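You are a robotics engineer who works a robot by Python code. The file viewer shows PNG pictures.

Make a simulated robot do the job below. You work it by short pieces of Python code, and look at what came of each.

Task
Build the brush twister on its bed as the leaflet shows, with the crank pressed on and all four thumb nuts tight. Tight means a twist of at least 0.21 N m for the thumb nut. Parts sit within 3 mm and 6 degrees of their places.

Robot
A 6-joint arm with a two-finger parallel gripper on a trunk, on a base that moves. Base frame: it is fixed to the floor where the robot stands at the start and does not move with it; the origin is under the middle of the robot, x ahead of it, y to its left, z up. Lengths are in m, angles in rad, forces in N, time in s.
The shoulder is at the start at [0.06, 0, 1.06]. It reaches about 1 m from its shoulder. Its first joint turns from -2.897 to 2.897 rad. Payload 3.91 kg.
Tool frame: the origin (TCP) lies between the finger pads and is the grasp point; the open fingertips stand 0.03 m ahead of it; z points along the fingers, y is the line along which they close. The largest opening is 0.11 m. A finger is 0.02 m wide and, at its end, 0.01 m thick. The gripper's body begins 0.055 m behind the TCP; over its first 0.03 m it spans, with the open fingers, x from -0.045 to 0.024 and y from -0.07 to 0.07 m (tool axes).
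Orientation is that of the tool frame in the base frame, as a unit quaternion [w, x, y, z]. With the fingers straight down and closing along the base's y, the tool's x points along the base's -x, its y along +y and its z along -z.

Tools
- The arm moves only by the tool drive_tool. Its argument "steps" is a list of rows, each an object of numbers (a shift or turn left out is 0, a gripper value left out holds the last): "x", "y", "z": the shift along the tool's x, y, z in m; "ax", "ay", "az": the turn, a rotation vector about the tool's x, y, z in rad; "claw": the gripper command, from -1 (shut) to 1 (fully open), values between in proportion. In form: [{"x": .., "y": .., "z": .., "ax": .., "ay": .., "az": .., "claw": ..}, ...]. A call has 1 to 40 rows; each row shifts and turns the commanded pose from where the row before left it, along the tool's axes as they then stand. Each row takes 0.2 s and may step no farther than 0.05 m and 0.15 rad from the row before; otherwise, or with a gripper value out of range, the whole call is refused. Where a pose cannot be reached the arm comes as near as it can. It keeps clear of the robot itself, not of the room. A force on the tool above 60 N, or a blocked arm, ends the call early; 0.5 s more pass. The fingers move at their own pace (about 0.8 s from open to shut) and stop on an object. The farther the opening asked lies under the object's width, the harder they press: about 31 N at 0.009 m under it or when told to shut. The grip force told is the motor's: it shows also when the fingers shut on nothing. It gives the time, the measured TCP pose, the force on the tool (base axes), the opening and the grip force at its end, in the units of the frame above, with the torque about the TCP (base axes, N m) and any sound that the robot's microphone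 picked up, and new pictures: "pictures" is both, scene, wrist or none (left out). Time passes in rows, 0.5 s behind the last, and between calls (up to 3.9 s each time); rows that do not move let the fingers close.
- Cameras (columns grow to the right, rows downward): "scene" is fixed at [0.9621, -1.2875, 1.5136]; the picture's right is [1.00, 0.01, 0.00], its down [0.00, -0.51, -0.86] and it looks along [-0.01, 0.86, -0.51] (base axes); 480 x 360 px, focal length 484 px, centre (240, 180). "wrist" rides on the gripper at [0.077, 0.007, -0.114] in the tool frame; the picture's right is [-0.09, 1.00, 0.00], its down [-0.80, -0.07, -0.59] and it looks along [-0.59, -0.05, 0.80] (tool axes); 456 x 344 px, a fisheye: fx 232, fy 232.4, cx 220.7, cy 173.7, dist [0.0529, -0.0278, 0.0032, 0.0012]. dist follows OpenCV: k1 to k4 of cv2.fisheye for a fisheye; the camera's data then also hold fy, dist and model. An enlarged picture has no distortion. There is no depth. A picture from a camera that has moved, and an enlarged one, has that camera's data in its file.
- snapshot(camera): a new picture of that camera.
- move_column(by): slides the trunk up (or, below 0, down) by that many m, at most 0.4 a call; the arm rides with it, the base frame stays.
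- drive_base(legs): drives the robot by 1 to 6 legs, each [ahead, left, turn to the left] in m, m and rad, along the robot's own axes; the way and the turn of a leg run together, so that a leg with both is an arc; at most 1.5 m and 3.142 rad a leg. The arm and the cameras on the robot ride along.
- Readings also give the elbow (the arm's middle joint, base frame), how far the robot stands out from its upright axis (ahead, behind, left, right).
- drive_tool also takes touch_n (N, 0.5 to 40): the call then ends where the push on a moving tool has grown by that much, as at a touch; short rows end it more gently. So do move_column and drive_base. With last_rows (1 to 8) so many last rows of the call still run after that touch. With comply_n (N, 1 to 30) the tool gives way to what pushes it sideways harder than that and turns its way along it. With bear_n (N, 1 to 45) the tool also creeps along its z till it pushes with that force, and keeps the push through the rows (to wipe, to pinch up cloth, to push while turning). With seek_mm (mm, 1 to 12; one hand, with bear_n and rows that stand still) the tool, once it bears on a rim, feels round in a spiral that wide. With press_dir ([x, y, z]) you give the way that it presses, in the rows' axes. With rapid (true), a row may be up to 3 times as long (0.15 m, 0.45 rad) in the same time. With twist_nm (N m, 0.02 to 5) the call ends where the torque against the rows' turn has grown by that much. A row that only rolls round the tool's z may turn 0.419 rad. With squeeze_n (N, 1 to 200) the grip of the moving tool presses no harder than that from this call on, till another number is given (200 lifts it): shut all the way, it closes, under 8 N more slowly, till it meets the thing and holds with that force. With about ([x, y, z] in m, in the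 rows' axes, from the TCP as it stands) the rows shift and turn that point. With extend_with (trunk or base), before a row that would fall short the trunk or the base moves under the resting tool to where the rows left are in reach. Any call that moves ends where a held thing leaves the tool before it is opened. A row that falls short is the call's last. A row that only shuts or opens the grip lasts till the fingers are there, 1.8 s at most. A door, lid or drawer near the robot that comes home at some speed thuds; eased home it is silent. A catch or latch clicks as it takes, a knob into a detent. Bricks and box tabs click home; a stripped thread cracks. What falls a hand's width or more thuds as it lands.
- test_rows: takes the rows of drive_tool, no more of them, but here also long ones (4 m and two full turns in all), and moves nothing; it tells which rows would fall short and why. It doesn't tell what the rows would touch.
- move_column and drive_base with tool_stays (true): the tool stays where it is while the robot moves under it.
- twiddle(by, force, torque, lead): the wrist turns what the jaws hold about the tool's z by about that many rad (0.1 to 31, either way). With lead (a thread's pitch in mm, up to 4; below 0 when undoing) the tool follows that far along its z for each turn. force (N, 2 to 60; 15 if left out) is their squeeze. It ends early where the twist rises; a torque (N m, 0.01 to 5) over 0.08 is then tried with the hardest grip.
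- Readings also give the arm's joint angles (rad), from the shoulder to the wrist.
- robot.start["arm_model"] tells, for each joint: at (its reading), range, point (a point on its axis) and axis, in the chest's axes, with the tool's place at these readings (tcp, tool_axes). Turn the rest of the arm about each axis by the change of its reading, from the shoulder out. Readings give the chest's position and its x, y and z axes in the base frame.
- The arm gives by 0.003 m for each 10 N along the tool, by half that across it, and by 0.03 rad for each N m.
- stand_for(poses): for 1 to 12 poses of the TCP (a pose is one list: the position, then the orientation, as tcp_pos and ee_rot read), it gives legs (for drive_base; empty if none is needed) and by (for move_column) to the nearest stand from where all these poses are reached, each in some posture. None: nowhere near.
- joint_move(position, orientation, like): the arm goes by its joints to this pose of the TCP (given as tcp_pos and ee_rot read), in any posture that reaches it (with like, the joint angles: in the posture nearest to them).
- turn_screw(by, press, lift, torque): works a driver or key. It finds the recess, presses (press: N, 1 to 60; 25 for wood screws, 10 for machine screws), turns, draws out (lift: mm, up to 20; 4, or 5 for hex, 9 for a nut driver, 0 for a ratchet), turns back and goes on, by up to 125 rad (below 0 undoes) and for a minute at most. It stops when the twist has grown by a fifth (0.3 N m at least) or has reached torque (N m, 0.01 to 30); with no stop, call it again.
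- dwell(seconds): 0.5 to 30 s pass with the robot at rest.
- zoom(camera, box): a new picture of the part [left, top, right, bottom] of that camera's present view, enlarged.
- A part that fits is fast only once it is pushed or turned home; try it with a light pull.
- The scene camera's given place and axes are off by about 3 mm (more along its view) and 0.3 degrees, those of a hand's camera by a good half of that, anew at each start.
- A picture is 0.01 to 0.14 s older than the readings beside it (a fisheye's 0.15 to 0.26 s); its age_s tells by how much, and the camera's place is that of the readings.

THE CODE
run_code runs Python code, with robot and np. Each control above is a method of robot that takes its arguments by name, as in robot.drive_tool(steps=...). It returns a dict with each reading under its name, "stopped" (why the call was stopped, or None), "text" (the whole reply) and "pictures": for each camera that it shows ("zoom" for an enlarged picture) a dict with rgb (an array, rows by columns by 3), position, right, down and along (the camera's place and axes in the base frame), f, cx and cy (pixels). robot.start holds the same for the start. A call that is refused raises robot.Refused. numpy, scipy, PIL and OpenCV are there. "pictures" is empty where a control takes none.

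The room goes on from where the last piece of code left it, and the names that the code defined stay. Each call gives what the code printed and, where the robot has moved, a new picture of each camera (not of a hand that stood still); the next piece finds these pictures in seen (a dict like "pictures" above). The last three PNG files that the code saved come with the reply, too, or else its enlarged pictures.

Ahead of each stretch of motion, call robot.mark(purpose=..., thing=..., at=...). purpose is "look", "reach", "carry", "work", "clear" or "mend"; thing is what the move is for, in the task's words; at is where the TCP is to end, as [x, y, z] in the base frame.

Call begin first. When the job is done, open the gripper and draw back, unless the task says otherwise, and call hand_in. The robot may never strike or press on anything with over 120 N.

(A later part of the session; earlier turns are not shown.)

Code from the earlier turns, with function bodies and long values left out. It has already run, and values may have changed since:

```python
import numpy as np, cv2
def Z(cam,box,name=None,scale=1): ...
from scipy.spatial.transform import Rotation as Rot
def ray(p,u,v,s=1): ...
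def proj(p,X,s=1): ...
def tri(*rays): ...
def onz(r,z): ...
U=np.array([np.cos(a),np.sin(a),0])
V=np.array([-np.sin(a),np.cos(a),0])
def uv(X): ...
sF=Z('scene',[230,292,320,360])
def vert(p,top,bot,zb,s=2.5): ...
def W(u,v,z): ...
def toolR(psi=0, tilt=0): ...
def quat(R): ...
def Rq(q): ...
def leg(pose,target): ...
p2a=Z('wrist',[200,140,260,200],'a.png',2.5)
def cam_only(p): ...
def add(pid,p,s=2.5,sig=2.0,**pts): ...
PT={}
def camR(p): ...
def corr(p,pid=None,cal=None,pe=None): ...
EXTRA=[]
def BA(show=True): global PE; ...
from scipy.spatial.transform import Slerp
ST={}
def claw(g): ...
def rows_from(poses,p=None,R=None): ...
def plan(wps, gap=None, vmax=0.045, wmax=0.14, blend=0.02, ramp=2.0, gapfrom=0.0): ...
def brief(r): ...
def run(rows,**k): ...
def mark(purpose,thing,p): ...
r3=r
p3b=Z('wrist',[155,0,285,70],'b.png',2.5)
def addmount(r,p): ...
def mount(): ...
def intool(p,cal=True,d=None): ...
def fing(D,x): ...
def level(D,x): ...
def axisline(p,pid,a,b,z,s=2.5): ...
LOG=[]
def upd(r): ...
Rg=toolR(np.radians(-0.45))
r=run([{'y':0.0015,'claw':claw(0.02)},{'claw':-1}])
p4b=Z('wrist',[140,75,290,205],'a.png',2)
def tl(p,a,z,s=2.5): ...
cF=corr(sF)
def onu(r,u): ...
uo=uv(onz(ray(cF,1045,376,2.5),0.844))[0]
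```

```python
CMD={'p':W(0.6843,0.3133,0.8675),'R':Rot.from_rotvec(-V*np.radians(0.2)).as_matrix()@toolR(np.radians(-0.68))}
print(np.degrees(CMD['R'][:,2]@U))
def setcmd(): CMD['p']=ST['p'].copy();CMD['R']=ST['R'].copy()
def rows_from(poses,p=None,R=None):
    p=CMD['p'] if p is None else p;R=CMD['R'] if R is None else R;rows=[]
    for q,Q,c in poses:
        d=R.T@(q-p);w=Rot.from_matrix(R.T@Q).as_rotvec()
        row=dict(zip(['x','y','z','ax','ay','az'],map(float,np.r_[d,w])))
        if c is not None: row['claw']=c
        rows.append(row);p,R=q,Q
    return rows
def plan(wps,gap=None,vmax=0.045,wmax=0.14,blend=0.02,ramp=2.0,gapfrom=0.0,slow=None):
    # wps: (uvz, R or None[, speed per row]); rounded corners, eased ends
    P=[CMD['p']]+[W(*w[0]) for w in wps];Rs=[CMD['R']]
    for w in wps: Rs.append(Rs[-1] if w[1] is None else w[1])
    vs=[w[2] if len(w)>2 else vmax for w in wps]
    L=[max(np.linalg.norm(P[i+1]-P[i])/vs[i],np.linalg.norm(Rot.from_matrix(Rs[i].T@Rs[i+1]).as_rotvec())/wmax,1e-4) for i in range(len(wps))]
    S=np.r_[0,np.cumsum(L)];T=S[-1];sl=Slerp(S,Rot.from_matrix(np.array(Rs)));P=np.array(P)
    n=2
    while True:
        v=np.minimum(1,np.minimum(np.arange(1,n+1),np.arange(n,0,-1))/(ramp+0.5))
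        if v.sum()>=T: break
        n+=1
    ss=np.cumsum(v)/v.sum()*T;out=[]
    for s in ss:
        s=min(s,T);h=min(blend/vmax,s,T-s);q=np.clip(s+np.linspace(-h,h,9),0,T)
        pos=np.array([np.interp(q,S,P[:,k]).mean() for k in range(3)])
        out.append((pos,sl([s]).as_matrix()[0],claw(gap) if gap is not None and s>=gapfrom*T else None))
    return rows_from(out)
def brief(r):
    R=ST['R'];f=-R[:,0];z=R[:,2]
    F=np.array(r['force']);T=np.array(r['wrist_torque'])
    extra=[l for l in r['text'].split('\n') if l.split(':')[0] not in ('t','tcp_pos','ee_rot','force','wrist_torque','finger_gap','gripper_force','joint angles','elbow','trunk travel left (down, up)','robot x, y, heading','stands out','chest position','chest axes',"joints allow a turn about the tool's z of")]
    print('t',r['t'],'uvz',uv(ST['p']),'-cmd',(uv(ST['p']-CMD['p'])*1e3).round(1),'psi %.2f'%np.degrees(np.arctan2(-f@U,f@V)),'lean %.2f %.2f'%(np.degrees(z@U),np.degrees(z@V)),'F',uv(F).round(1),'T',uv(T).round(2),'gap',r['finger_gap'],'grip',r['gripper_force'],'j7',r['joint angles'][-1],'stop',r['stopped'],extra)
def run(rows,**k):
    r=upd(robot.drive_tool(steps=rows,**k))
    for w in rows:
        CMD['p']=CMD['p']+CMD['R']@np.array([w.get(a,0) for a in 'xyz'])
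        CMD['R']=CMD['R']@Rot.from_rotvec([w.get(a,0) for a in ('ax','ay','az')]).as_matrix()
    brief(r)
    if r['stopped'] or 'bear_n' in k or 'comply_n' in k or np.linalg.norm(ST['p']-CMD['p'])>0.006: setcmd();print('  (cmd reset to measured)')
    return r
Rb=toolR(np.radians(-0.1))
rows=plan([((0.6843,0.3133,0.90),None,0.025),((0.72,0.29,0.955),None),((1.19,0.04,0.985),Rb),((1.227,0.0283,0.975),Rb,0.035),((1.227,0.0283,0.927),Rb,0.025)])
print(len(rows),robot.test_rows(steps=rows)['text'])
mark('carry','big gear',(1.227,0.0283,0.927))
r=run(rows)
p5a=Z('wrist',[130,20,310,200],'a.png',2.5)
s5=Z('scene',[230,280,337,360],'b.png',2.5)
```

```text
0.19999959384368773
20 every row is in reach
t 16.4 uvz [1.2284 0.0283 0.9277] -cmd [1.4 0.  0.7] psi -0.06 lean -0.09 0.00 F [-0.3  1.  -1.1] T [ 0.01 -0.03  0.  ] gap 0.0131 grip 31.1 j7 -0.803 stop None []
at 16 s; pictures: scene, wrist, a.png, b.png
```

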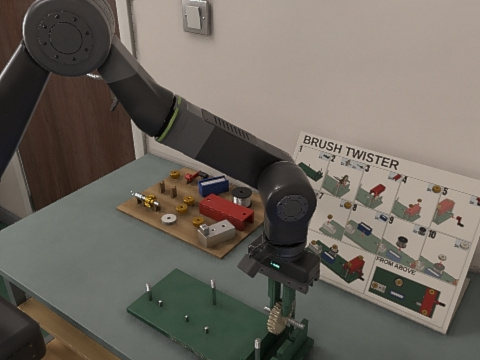

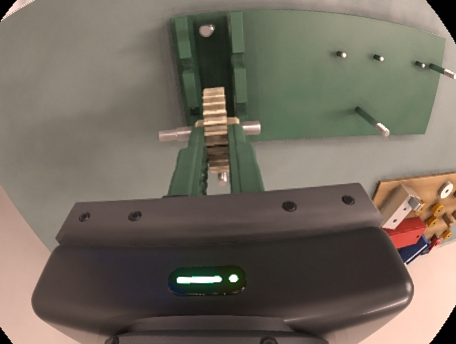

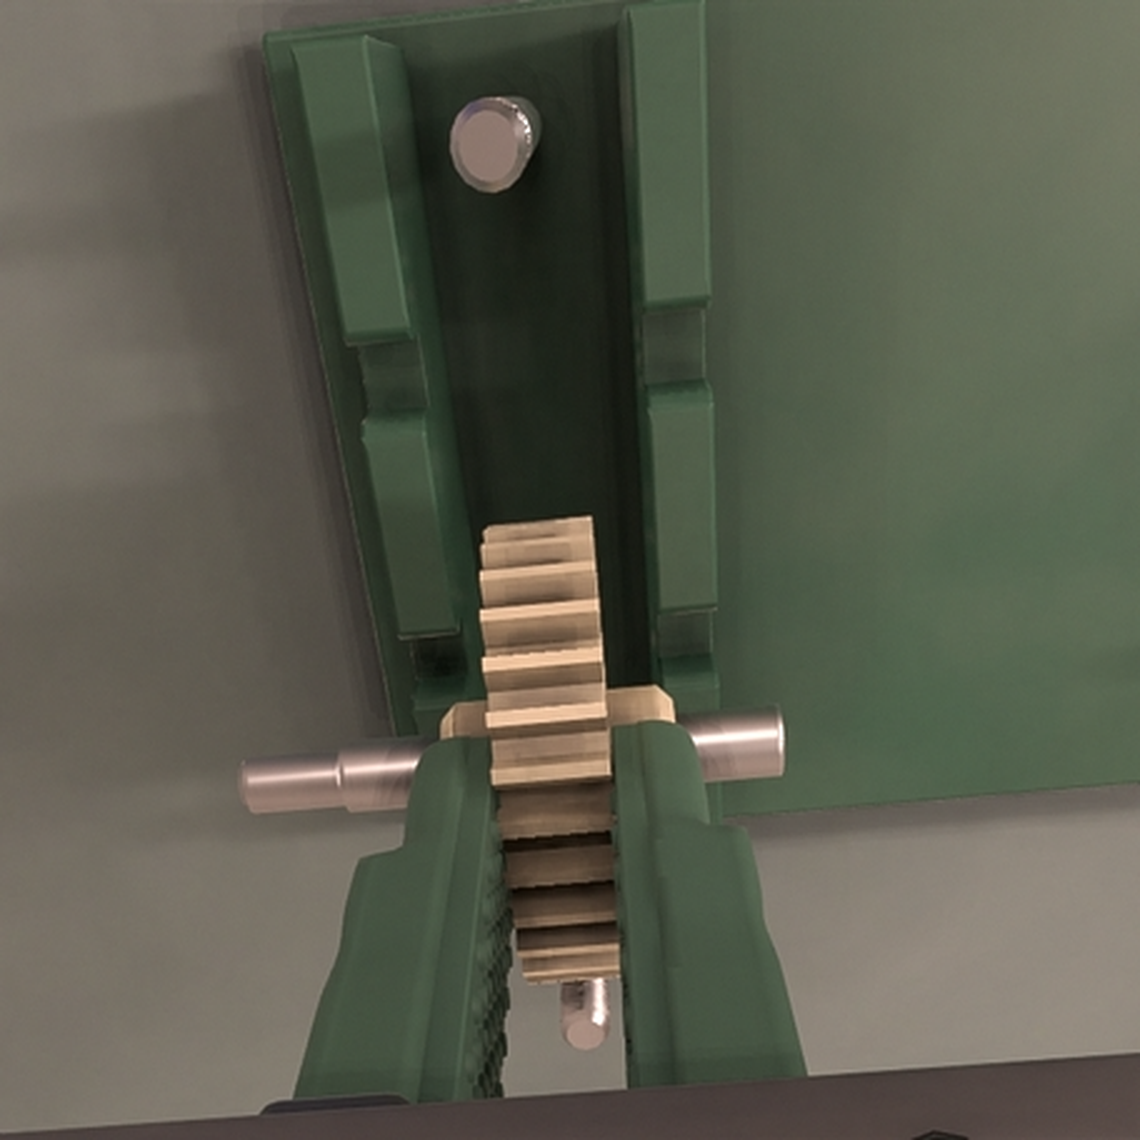

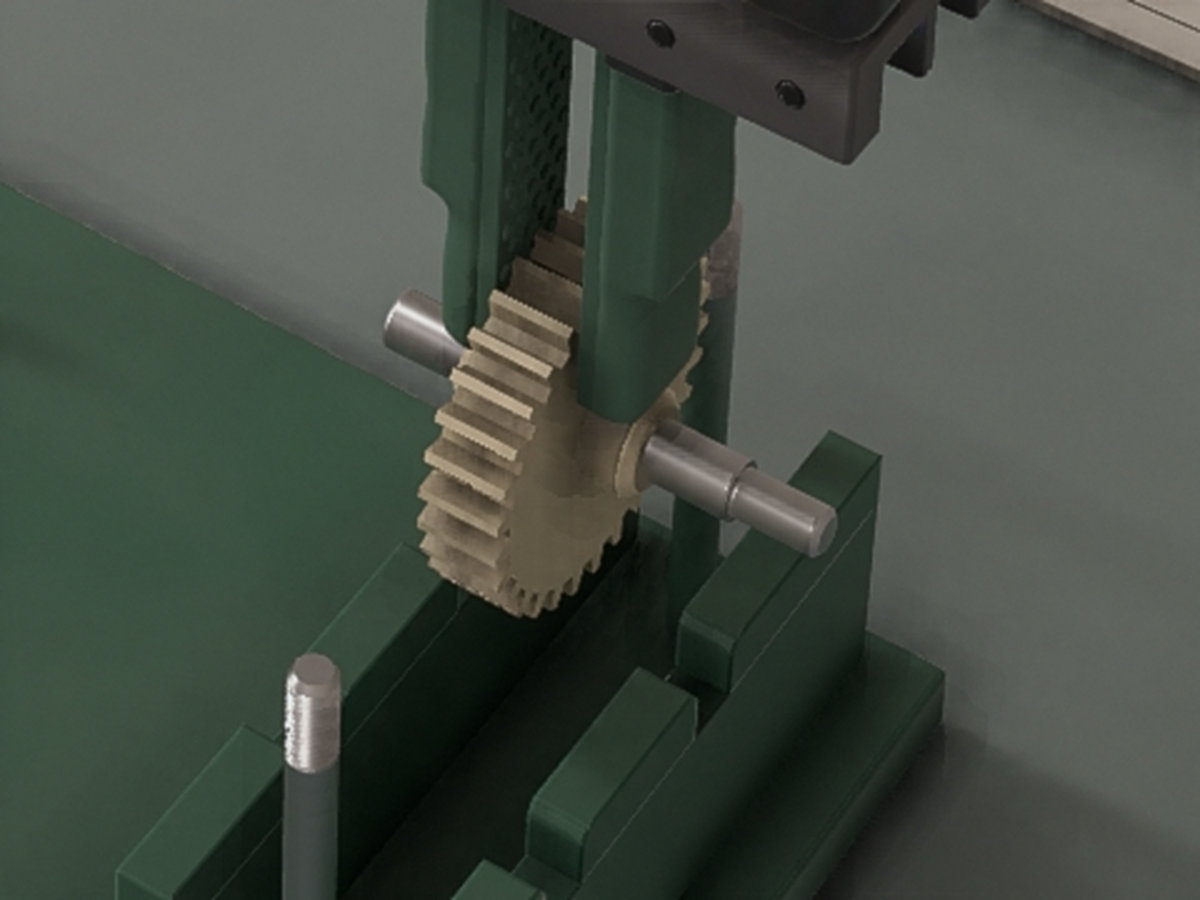

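```python
r5=r;ST5=dict(ST)
p5b=Z('wrist',[165,10,260,105],'a.png',2.5)
p5c=Z('wrist',[325,35,456,145],'b.png',2.5)
p5d=Z('wrist',[170,90,265,190],'c.png',2.5)
```

```text
at 16 s; pictures: a.png, b.png, c.png
```

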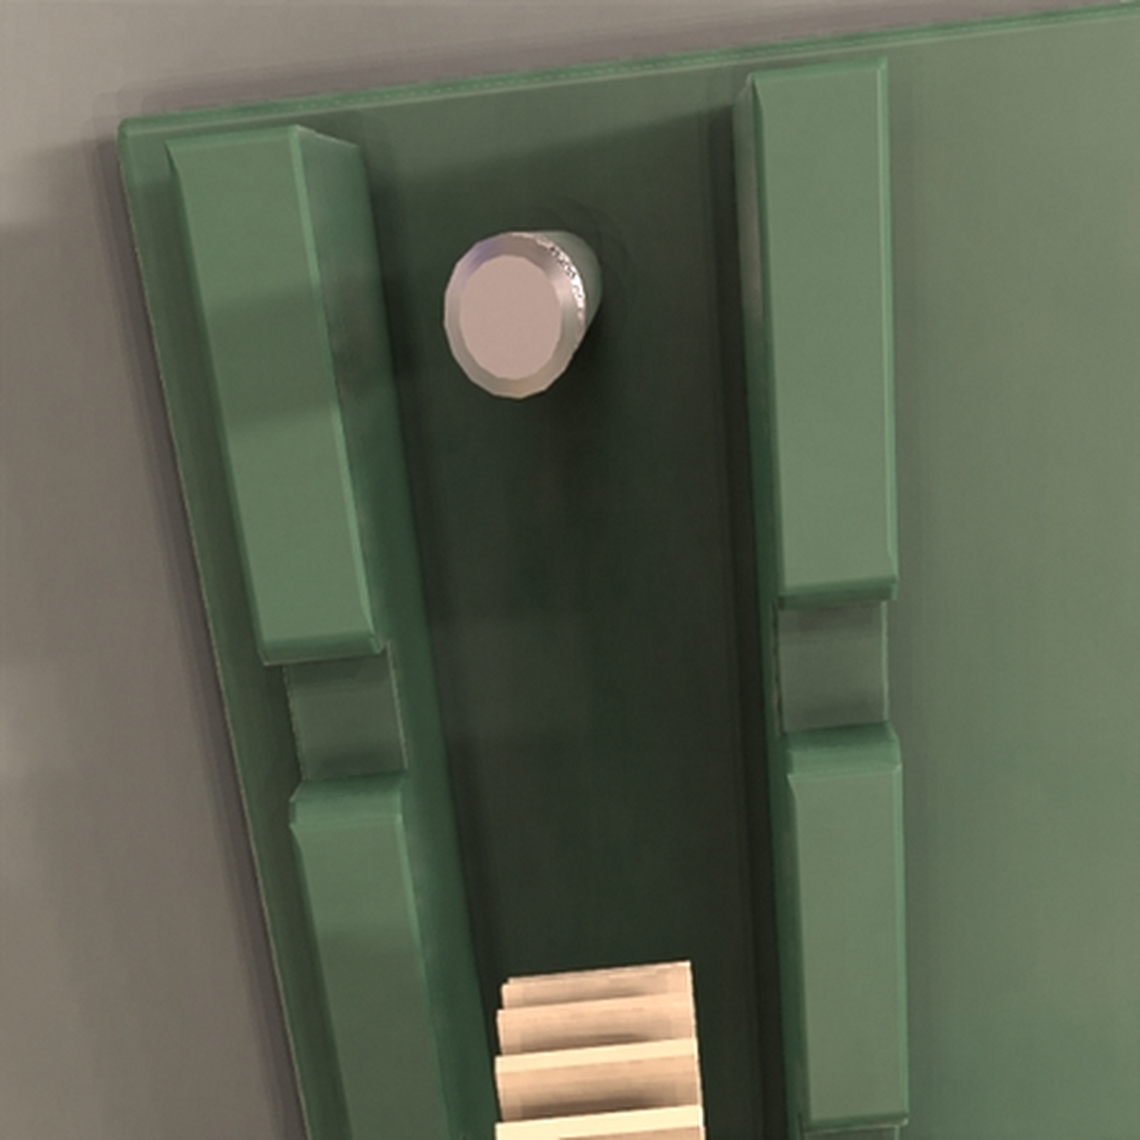

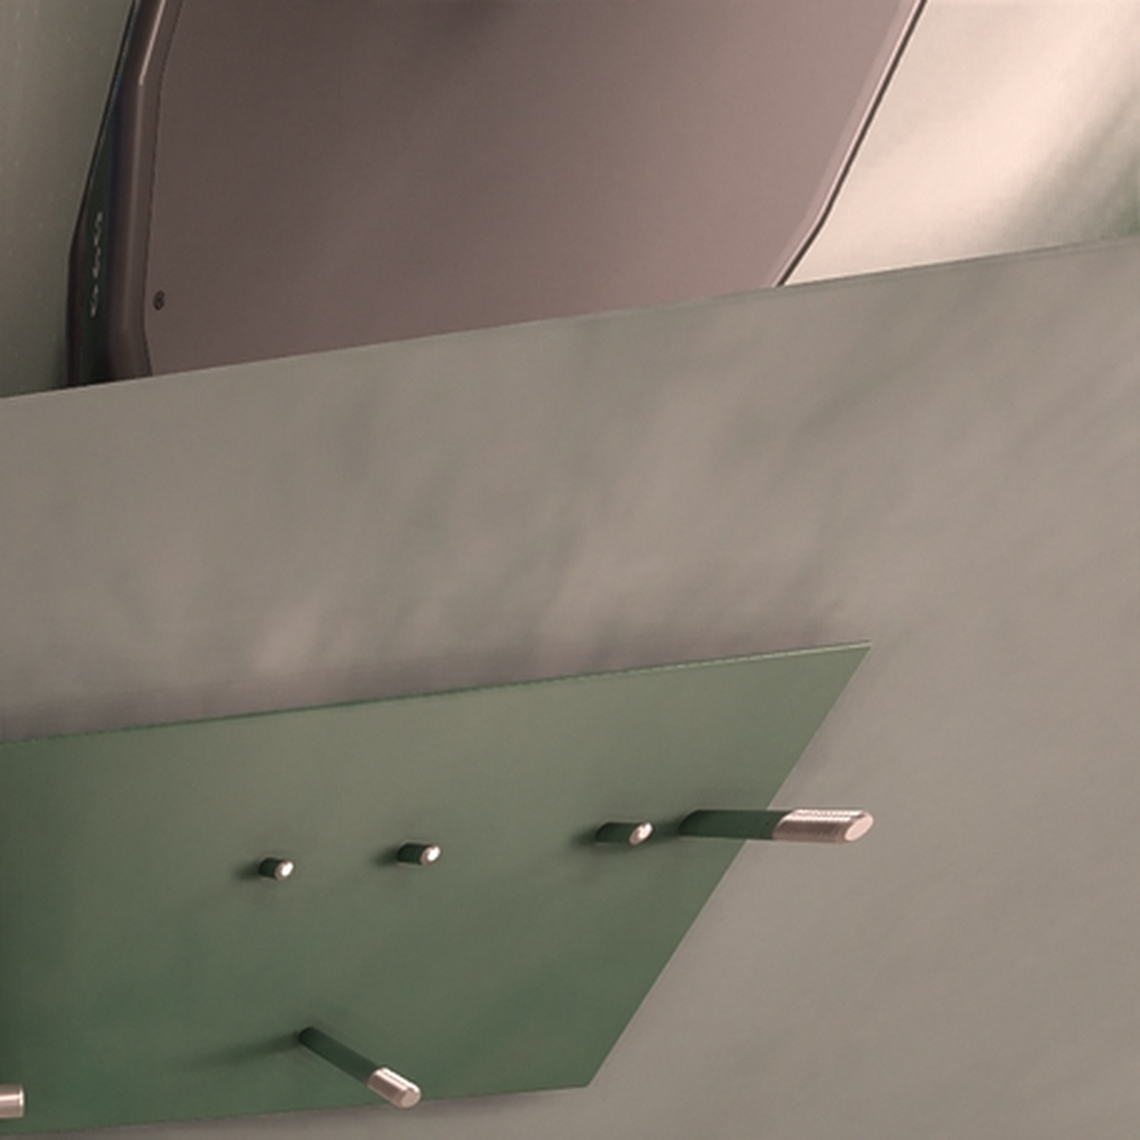

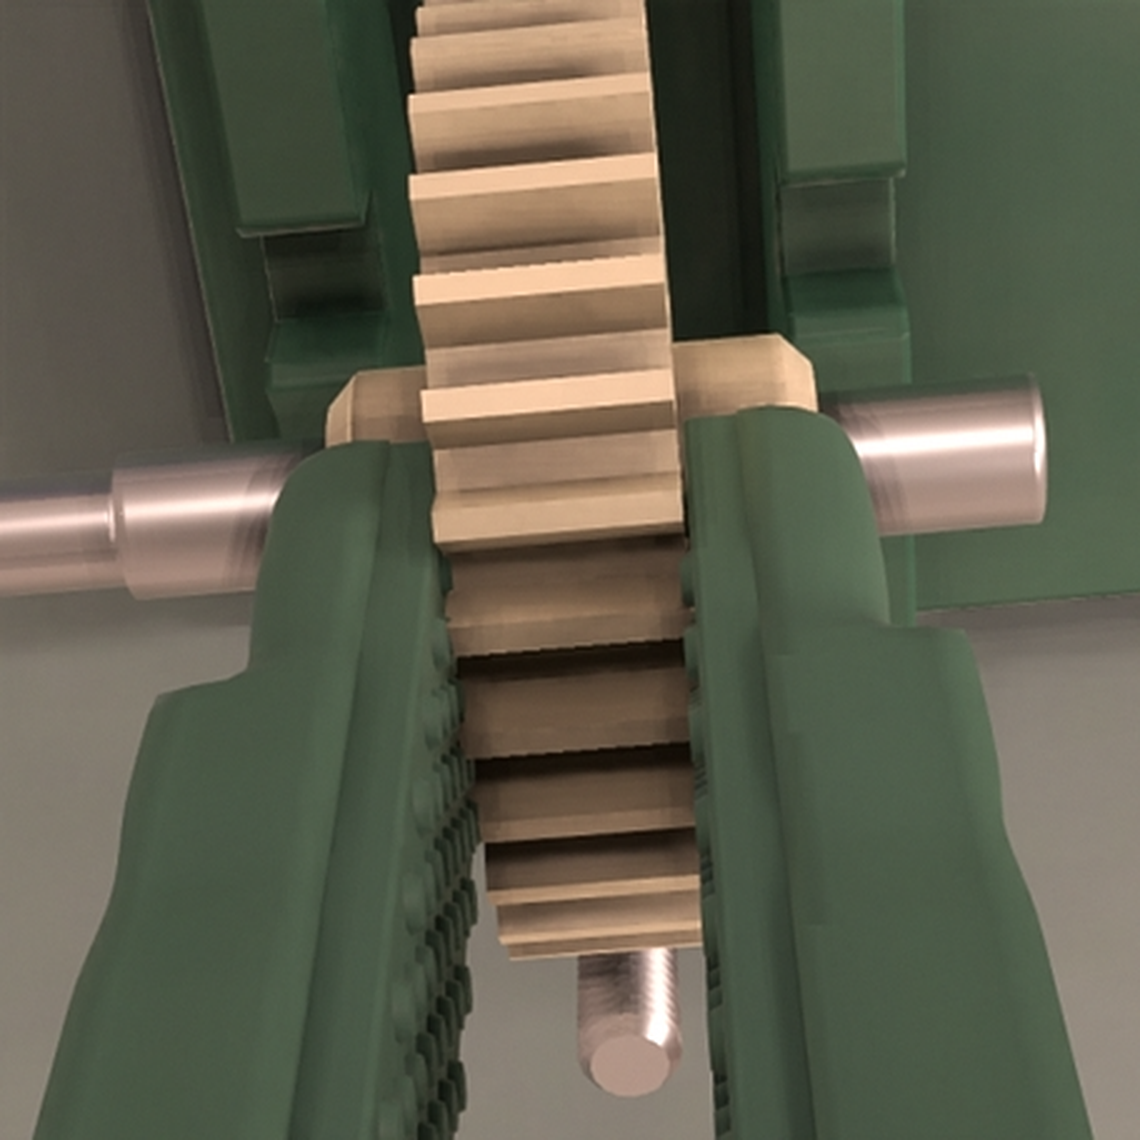

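```python
add('w5',p5b,studN=(511,316),wiFL=(887,58))
add('w5',p5d,studR=(629,1066))
add('w5',p5c,studA=(859,828),pin1=(644,831),pin2=(433,854),pin3=(286,870),studS=(409,1097),bedFL=(871,644),bedBL=(587,1086))
def level(D,x):
    out=[]
    for grp in (['pin1','pin2','pin3'],['nut2','nut3','nut4'],['covh1','covh2'],['blkH','blkh'],['bedFL','bedBL'],['gearend','gearend2'],['studN','studR']):
        z=np.array([D[n][2] for n in grp if n in D]);out+=list((z-z.mean())/0.0002)
    return np.array(out)
EXTRA[:]=[fing,level]
BA(show=['studN','studR','studA','pin1','pin2','pin3','studS','bedFL','wiFL','pinend','gearend'])
def toolpose(p,pid):
    c=corr(p,pid);t=intool(p);R=camR(c)@camR(t).T
    return c['position']-R@t['position'],R
tp,tR=toolpose(p5b,'w5');print('tool',uv(tp),np.degrees(np.arctan2(tR[:,0]@U,-tR[:,0]@V)),uv(tR[:,2]))
c=corr(p5b,'w5');zt_=PT['wiFL'][2]
for n,q in [('oFL',(166,140)),('oFR',(298,125)),('iFL',(752,75)),('o n1',(257,644)),('o n2',(378,632)),('o f1',(292,828)),('o f2',(404,815)),('i n1',(780,588)),('i n2',(897,575)),('i f1',(788,774)),('i f2',(902,763))]:
    print(n,uv(onz(ray(c,*q,2.5),zt_)))
c=corr(p5d,'w5')
for n,q in [('o n1',(236,224)),('o n2',(363,214)),('o f1',(268,391)),('i n1',(780,169)),('i n2',(905,160)),('i f2',(907,334))]:
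    print(n,uv(onz(ray(c,*q,2.5),zt_)))
print('hub',[uv(onz(ray(c,*q,2.5),tp[2]-0.042)) for q in [(328,412),(815,378)]],'shaft',axisline(p5d,'w5',(112,463),(131,599),tp[2]-0.042),axisline(p5d,'w5',(1034,374),(1042,520),tp[2]-0.042))
```

```text
rms 0.39 S [-1.7351 -1.507  -1.0778  0.9802 -4.5849 -0.0513] 
W [ 1.0451  1.145  -0.5321  1.6267  2.7403  3.8347] +- [0.1824 0.2764 0.8745 1.1205 0.8119 1.    ]
outl []
gearend [0.7299 0.3136 0.8246] [0.6 0.7 1.1]
pinend [0.7252 0.2396 0.8102] [0.6 0.7 1.1]
studA [ 0.9439 -0.015   0.8407] [0.6 0.6 0.9]
pin1 [ 0.9737 -0.015   0.8097] [0.6 0.6 0.9]
pin2 [ 1.0437 -0.0149  0.8097] [0.6 0.6 0.9]
bedFL [ 0.9199 -0.059   0.7951] [0.6 0.6 0.9]
studS [1.0587 0.052  0.8609] [0.6 0.6 0.9]
pin3 [ 1.0937 -0.015   0.8097] [0.6 0.6 0.9]
studR [1.2285 0.0724 0.8933] [0.7 0.7 1. ]
studN [ 1.2286 -0.0439  0.8932] [0.7 0.6 1. ]
wiFL [ 1.2018 -0.0558  0.8432] [0.7 0.6 1. ]
{'w1': [-0.1, -0.8, -0.2, -0.2, 0.1, -3.5], 'w2': [0.4, -0.3, -0.1, -0.5, 0.1, 0.3], 'w3': [0.3, 1.5, 0.1, 0.3, -0.2, 0.9], 'w5': [-0.7, -0.1, 0.0, 0.0, 0.4, -0.0]}
tool [1.2281 0.0277 0.9281] -0.055611846252452135 [-0.0007  0.0007 -1.    ]
oFL [ 1.2556 -0.0557  0.8432]
oFR [ 1.2456 -0.0557  0.8432]
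iFL [ 1.2117 -0.0556  0.8432]
o n1 [ 1.2557 -0.0221  0.8432]
o n2 [ 1.2454 -0.0221  0.8432]
o f1 [ 1.2555 -0.0076  0.8432]
o f2 [ 1.2455 -0.0077  0.8432]
i n1 [ 1.2115 -0.0223  0.8432]
i n2 [ 1.2018 -0.0223  0.8432]
i f1 [ 1.2116 -0.008   0.8432]
i f2 [ 1.2017 -0.008   0.8432]
o n1 [1.2556 0.0231 0.8432]
o n2 [1.2453 0.0232 0.8432]
o f1 [1.2554 0.0375 0.8432]
i n1 [1.2117 0.0226 0.8432]
i n2 [1.2017 0.0228 0.8432]
i f2 [1.2018 0.0374 0.8432]
hub [array([1.2441, 0.021 , 0.8861]), array([1.2119, 0.0215, 0.8861])] shaft (array([1.2595, 0.0284, 0.8861]), np.float64(0.010270385943871646)) (array([1.1972, 0.0279, 0.8861]), np.float64(0.01070625486210933))
at 16 s; pictures: none, as the robot has not moved
```

```python
def cu(): return uv(CMD['p'])
c0=cu();d=np.array([0.0005,0.002,0])
mark('carry','big gear',(1.2286,0.0297,0.880))
rows=plan([(c0+d+[0,0,-0.012],None),(c0+d+[0,0,-0.051],None)],vmax=0.005,blend=0.003,ramp=1)
r=run(rows,touch_n=4)
p6=Z('wrist',[140,60,300,200],'a.png',2.5)
s6=Z('scene',[240,300,320,360],'b.png',2.5)
```

```text
t 18.9 uvz [1.229  0.0305 0.886 ] -cmd [ 1.5  0.2 10. ] psi -0.08 lean 0.01 -0.08 F [ 1.9 -1.7 -1.3] T [-0.02 -0.08  0.01] gap 0.0131 grip 30.8 j7 -0.796 stop stopped in row 10: the force on the tool changed by as much as was asked; the commanded pose now lies on the row's line, as far along as the tool got ["stopped in row 10: the force on the tool changed by as much as was asked; the commanded pose now lies on the row's line, as far along as the tool got"]
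  (cmd reset to measured)
at 19 s; pictures: scene, wrist, a.png, b.png
```

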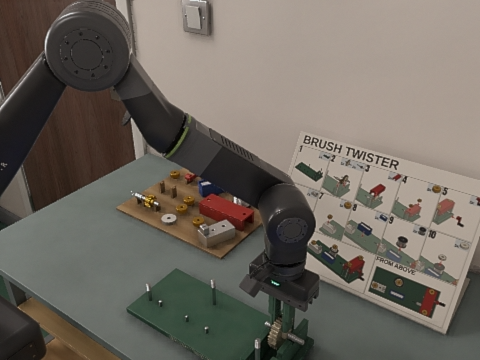

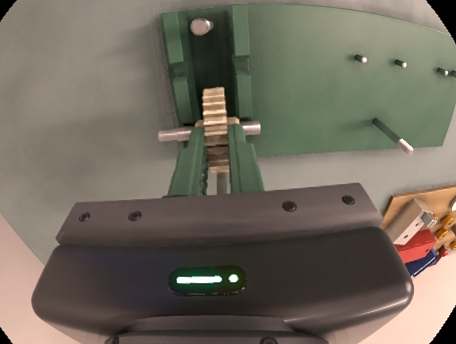

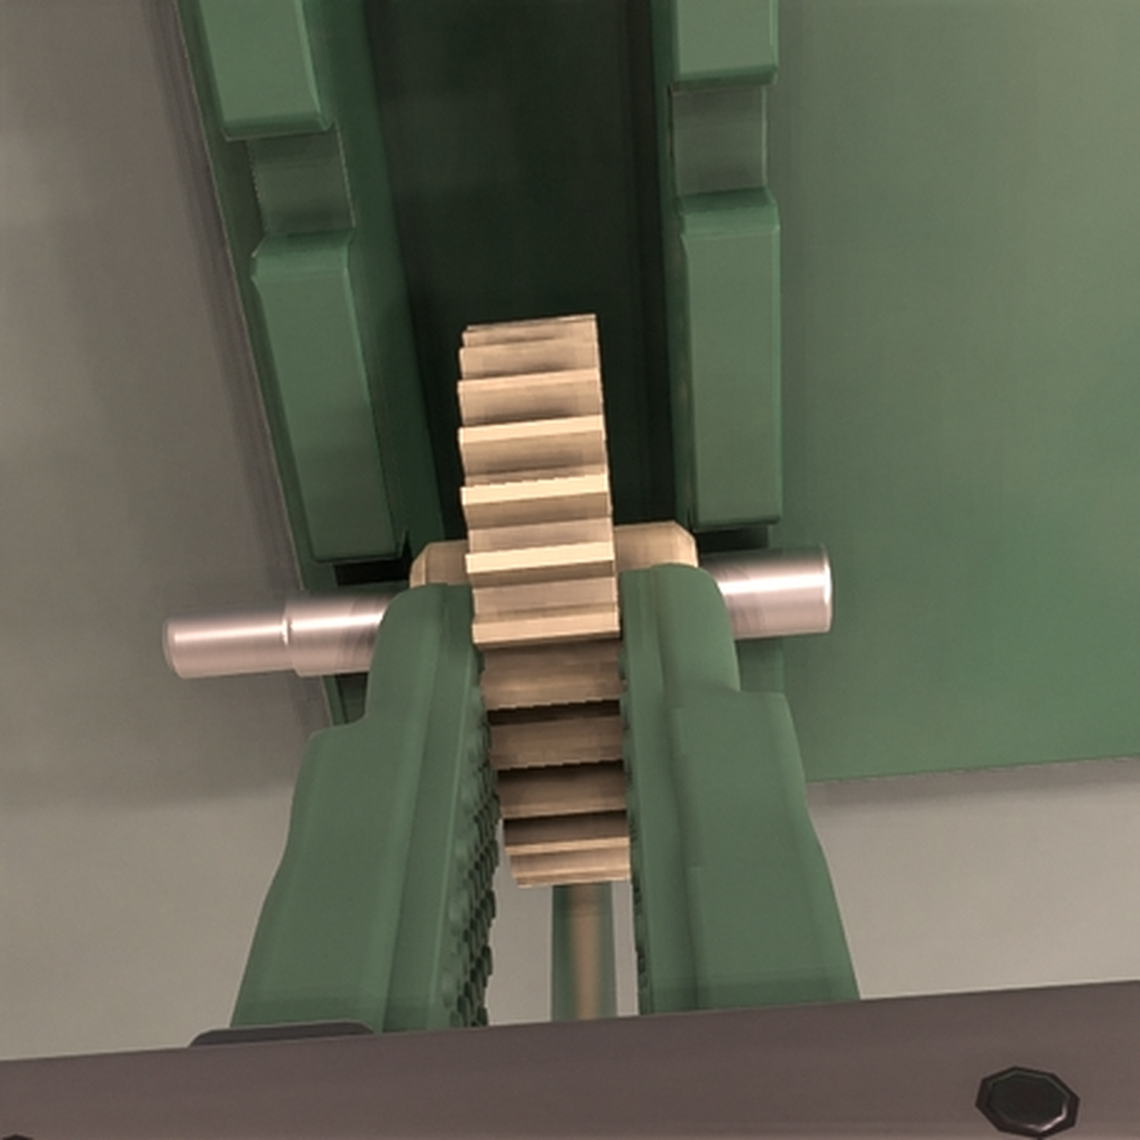

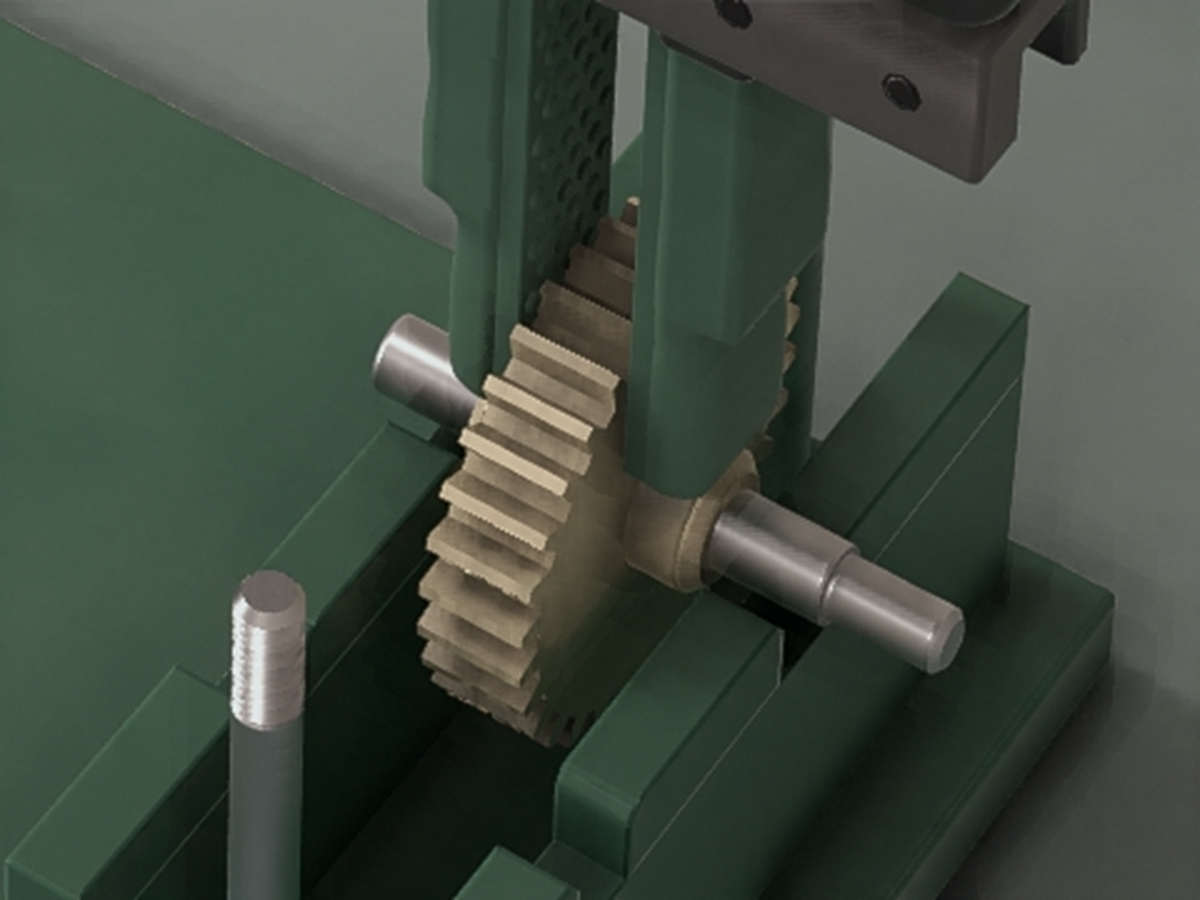

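```python
def rel(p,a,z,s=2.5):
    # place of a pictured point at height z, relative to the TCP, in table axes
    t=intool(p);o,d=ray(t,*a,s);R=ST['R'];o=R@o;d=R@d
    return uv(o+d*((z-ST['p'][2])-o[2])/d[2])
for n,q in [('o n1',(307,552)),('o n2',(401,545)),('i n1',(692,520)),('i n2',(780,513)),('front o f1',(252,268)),('front o f2',(349,258)),('front i f1',(680,234)),('front i f2',(779,226))]:
    print(n,rel(p6,q,0.8432)*1e3)
for q in [(283,602),(299,676),(823,544),(828,629)]: print(rel(p6,q,0.844)*1e3)
```

```text
o n1 [ 27.801   -9.3207 -42.8397]
o n2 [ 17.0678  -9.1772 -42.8397]
i n1 [-15.8113  -9.1299 -42.8397]
i n2 [-25.6284  -9.0502 -42.8397]
front o f1 [ 27.3214 -39.9458 -42.8397]
front o f2 [ 17.3944 -39.9989 -42.8397]
front i f1 [-15.9121 -39.2337 -42.8397]
front i f2 [-25.7689 -39.084  -42.8397]
[ 31.5753  -3.8652 -42.0397]
[ 31.6568   5.7442 -42.0397]
[-30.3294  -5.2788 -42.0397]
[-31.0075   5.3511 -42.0397]
at 19 s; pictures: none, as the robot has not moved
```

```python
c0=cu();d=np.array([0.0005,-0.0012,0])
rows=plan([(c0+d+[0,0,-0.001],None),(c0+d+[0,0,-0.011],None)],vmax=0.003,blend=0.001,ramp=1)
r=run(rows,touch_n=6)
p6=Z('wrist',[140,60,300,200],'a.png',2)
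s6=Z('scene',[240,300,320,360],'b.png',2)
```

```text
t 20.6 uvz [1.2286 0.0299 0.8787] -cmd [-1.   0.7  3.7] psi -0.10 lean -0.14 -0.04 F [ 1.  -0.7  0.2] T [-0.07  0.03  0.01] gap 0.0131 grip 31.1 j7 -0.799 stop stopped in row 5: the force on the tool changed by as much as was asked; the commanded pose now lies on the row's line, as far along as the tool got ["stopped in row 5: the force on the tool changed by as much as was asked; the commanded pose now lies on the row's line, as far along as the tool got"]
  (cmd reset to measured)
at 21 s; pictures: scene, wrist, a.png, b.png
```

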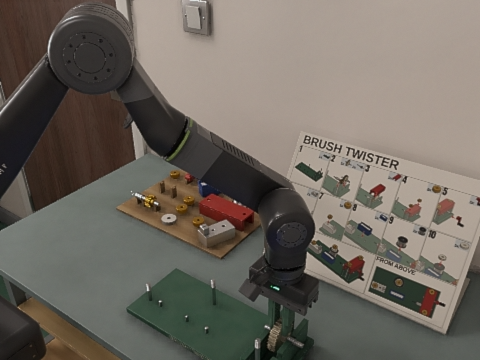

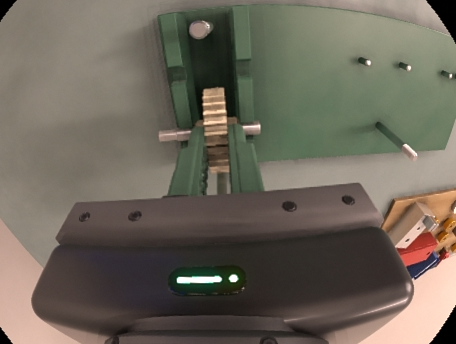

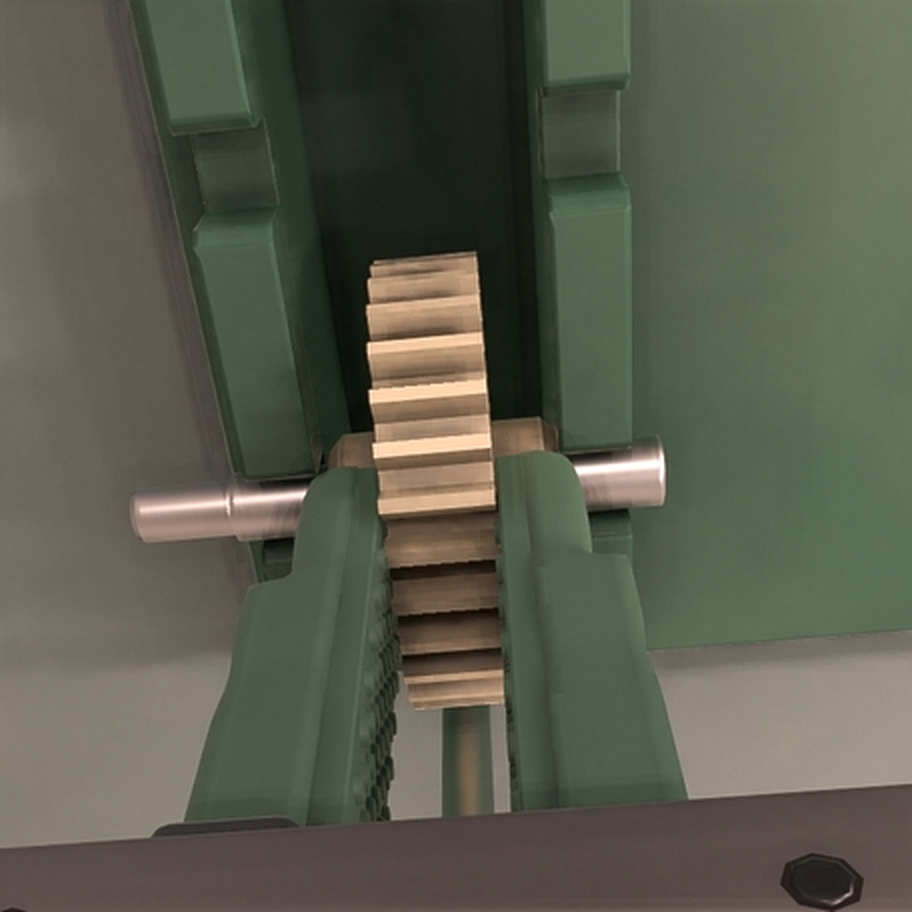

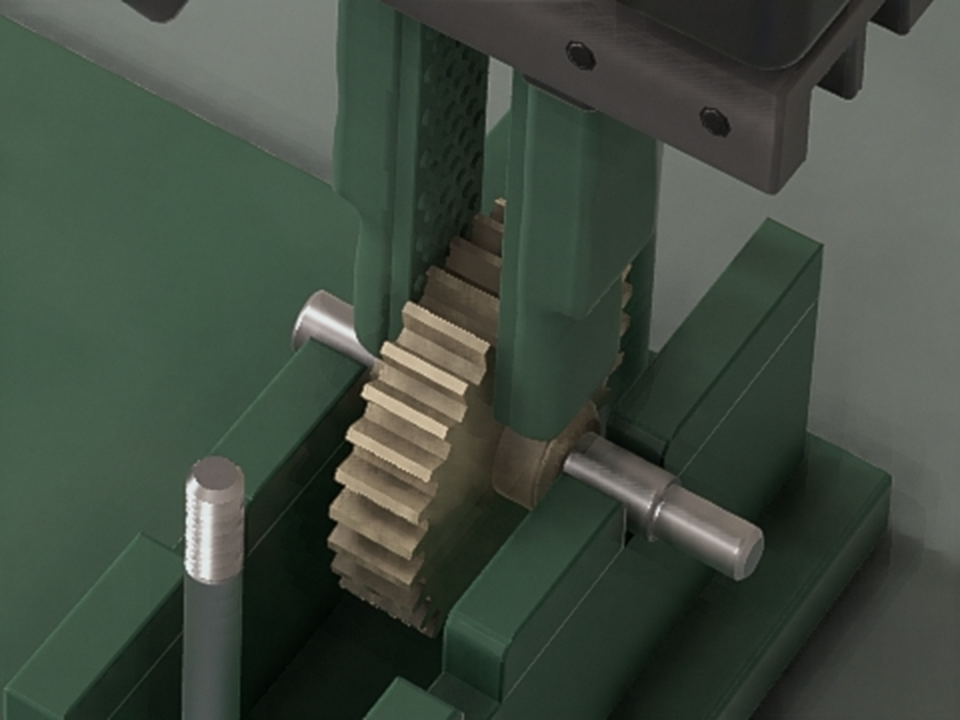

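```python
c0=cu()
mark('clear','big gear',(c0[0],c0[1],0.92))
r=run([{'claw':claw(0.032)}])
mark('reach','pinion shaft',(0.6942,0.2401,0.868))
rows=plan([((c0[0],c0[1],0.925),None,0.03),((1.15,0.06,0.945),None),((0.74,0.225,0.92),Rg),((0.6942,0.2401,0.895),Rg,0.035),((0.6942,0.2401,0.868),Rg,0.02)])
r=run(rows)
p7=Z('wrist',[140,70,320,200],'a.png',2.5)
s7=Z('scene',[240,300,320,360],'b.png',2)
```

```text
t 21.4 uvz [1.2264 0.0293 0.879 ] -cmd [-2.2 -0.7  0.3] psi -0.08 lean -0.18 -0.14 F [-0.2  0.1  0.6] T [-0.01  0.01  0.03] gap 0.0324 grip 0.0 j7 -0.799 stop None ['mean force: [0.65, -0.18, 0.04]']
t 25.9 uvz [0.693  0.2401 0.8687] -cmd [-1.2 -0.   0.7] psi -0.50 lean -0.02 0.03 F [-0.3  0.4  0.2] T [ 0.01 -0.01 -0.02] gap 0.0324 grip 0.0 j7 0.248 stop None []
at 26 s; pictures: scene, wrist, a.png, b.png
```

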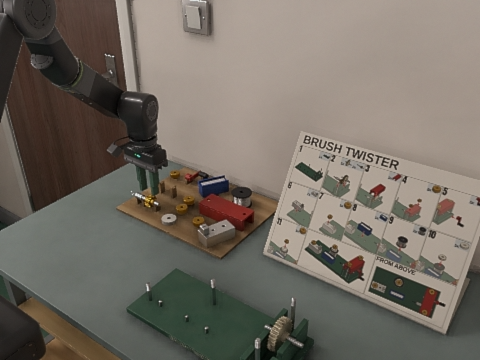

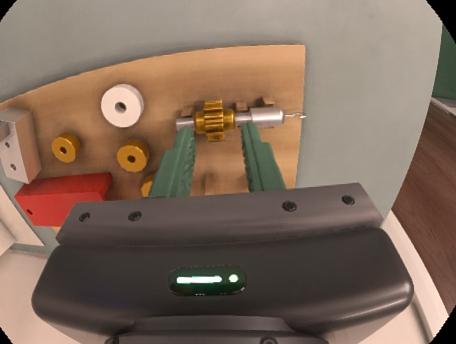

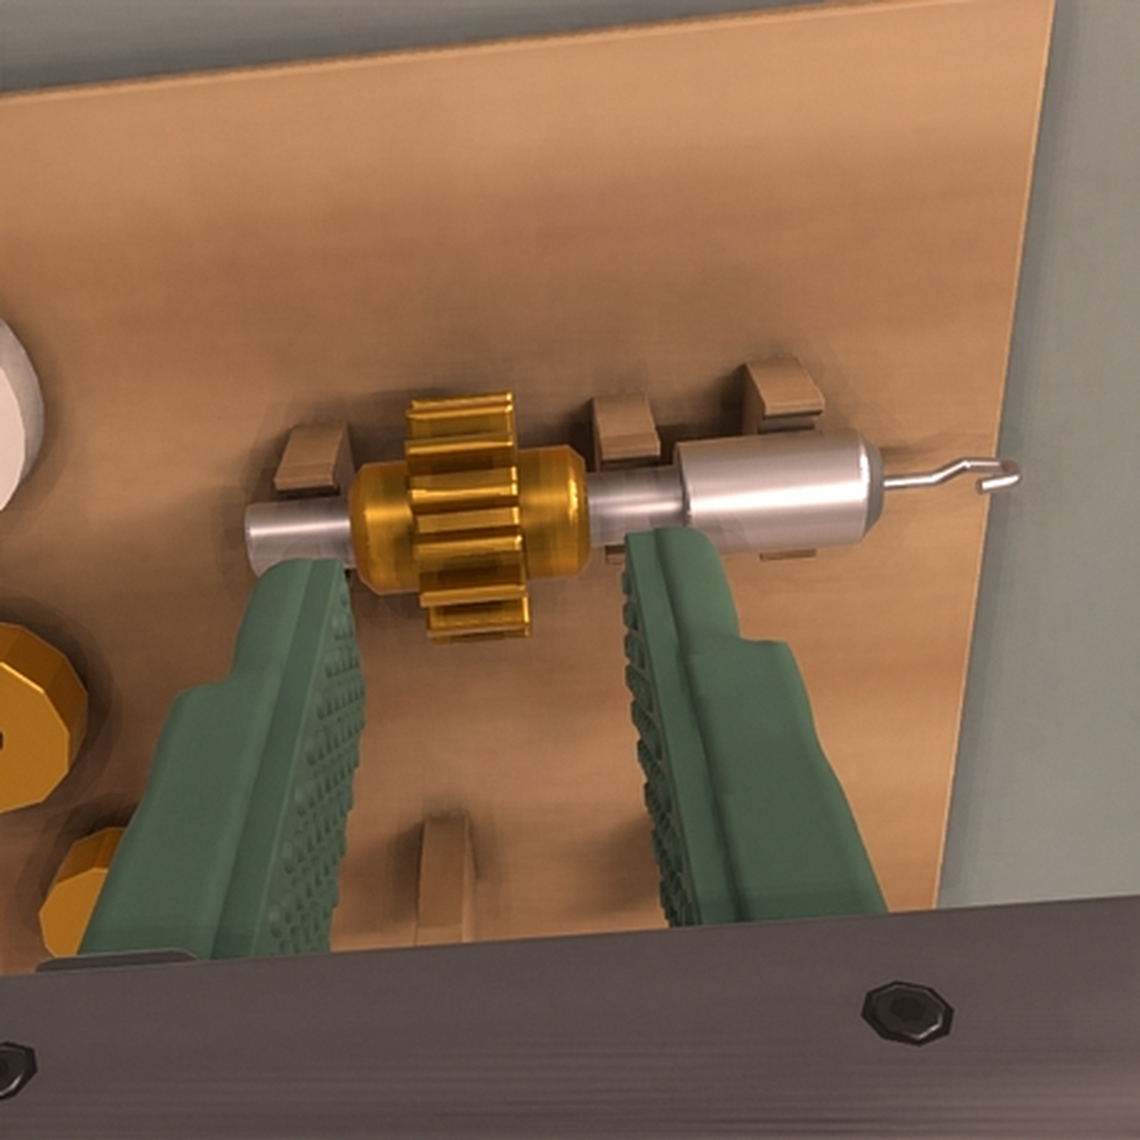

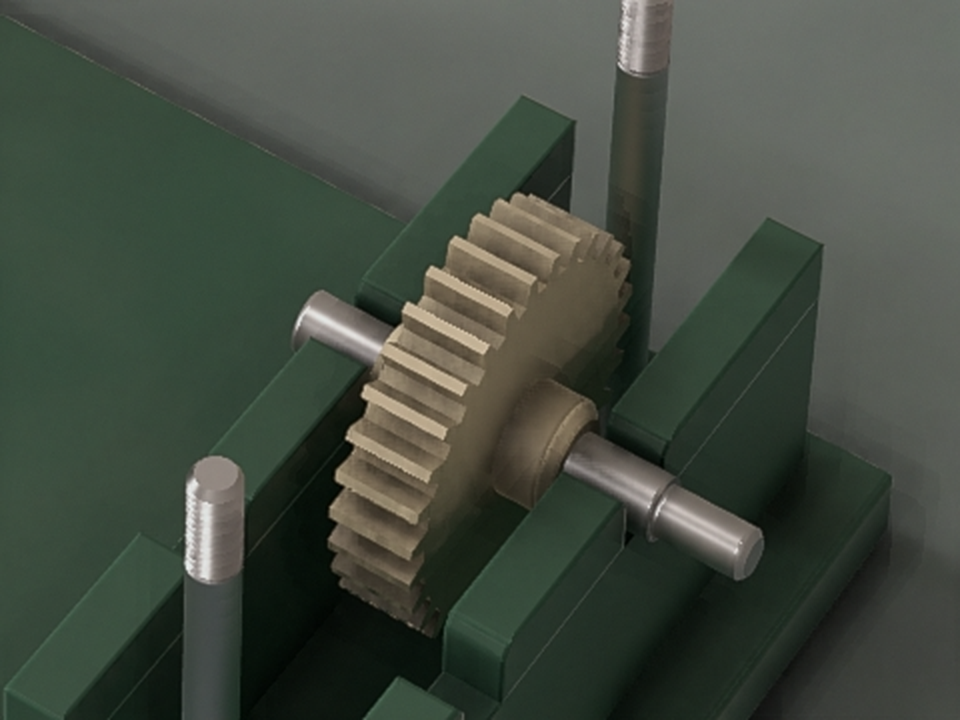

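```python
p7b=Z('wrist',[45,75,165,185],'a.png',2.5)
def mid(a,b): return ((a[0]+b[0])/2,(a[1]+b[1])/2)
add('w7',p7,sig=2.5,pinend=(251,540),chuck1=mid((677,442),(686,556)),chuck2=mid((859,430),(861,541)),phubL=mid((363,465),(380,594)),phubR=mid((572,445),(577,574)))
add('w3',p3b,sig=2.5,chuck1=mid((654,451),(660,629)),chuck2=mid((884,428),(878,606)),phubL=mid((247,477),(274,674)),phubR=mid((515,453),(528,652)))
add('w2',p2a,sig=2.5,chuck1=mid((622,264),(631,394)),chuck2=mid((828,250),(836,378)),phubL=mid((259,281),(272,426)),phubR=mid((501,264),(507,410)))
BA(show=['pinend','chuck1','chuck2','phubL','phubR'])
print(uv(toolpose(p7,'w7')[0]))
```

```text
rms 0.38 S [-1.8405 -1.4796 -0.6746  1.0088 -4.2984 -0.4786] 
W [ 1.0457  1.273  -0.2857  1.5326  2.5041  3.6173] +- [0.1799 0.2719 0.8724 1.0669 0.8007 0.9853]
outl []
pinend [0.7258 0.2395 0.8104] [0.5 0.6 1. ]
chuck1 [0.6655 0.24   0.8094] [0.5 0.6 1.2]
chuck2 [0.6411 0.24   0.8096] [0.5 0.6 1.1]
phubL [0.709  0.2395 0.8101] [0.5 0.6 1.1]
phubR [0.6804 0.2399 0.8095] [0.5 0.6 1.2]
{'w2': [0.6, -0.5, -0.2, -0.6, 0.1, 0.1], 'w3': [0.6, 1.0, 0.1, 0.3, -0.3, 1.0], 'w5': [-0.6, -0.2, 0.2, 0.0, 0.4, -0.0], 'w7': [-0.6, 0.5, -0.1, 0.2, 0.2, 0.1]}
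[0.6923 0.2403 0.8684]
at 26 s; pictures: a.png
```

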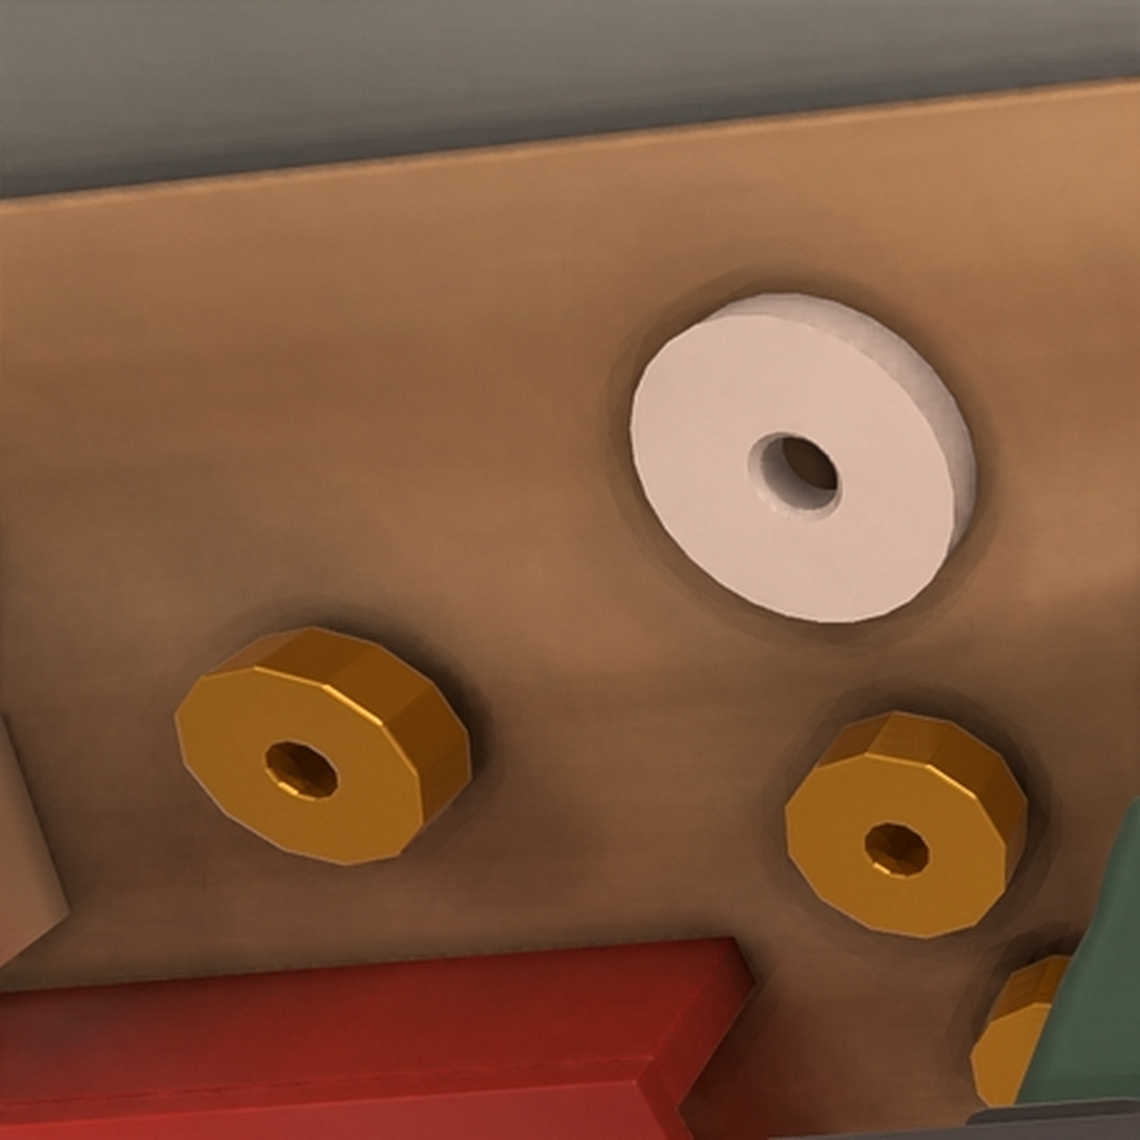

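```python
add('w7',p7b,washer=(795,476),nut4=(302,771),nut3=(897,850),cov1b=(734,938),cov1=(637,1081))
c0=cu();mark('reach','pinion shaft',(0.6947,0.2397,0.8497))
rows=plan([(c0+[0.0018,-0.0005,-0.0187],None)],vmax=0.012,ramp=1)+[{},{'claw':-1}]
r=run(rows)
p8=Z('wrist',[140,70,320,200],'a.png',2.5)
s8=Z('scene',[115,170,195,230],'b.png',2)
```

```text
t 27.6 uvz [0.6965 0.2399 0.8499] -cmd [0.5 0.3 0.6] psi -0.52 lean 0.03 -0.04 F [ 0.6 -0.   0.2] T [ 0.03 -0.02 -0.02] gap 0.0136 grip 31.4 j7 0.243 stop None ['mean force: [-0.04, 0.01, 0.14]']
at 28 s; pictures: scene, wrist, a.png, b.png
```

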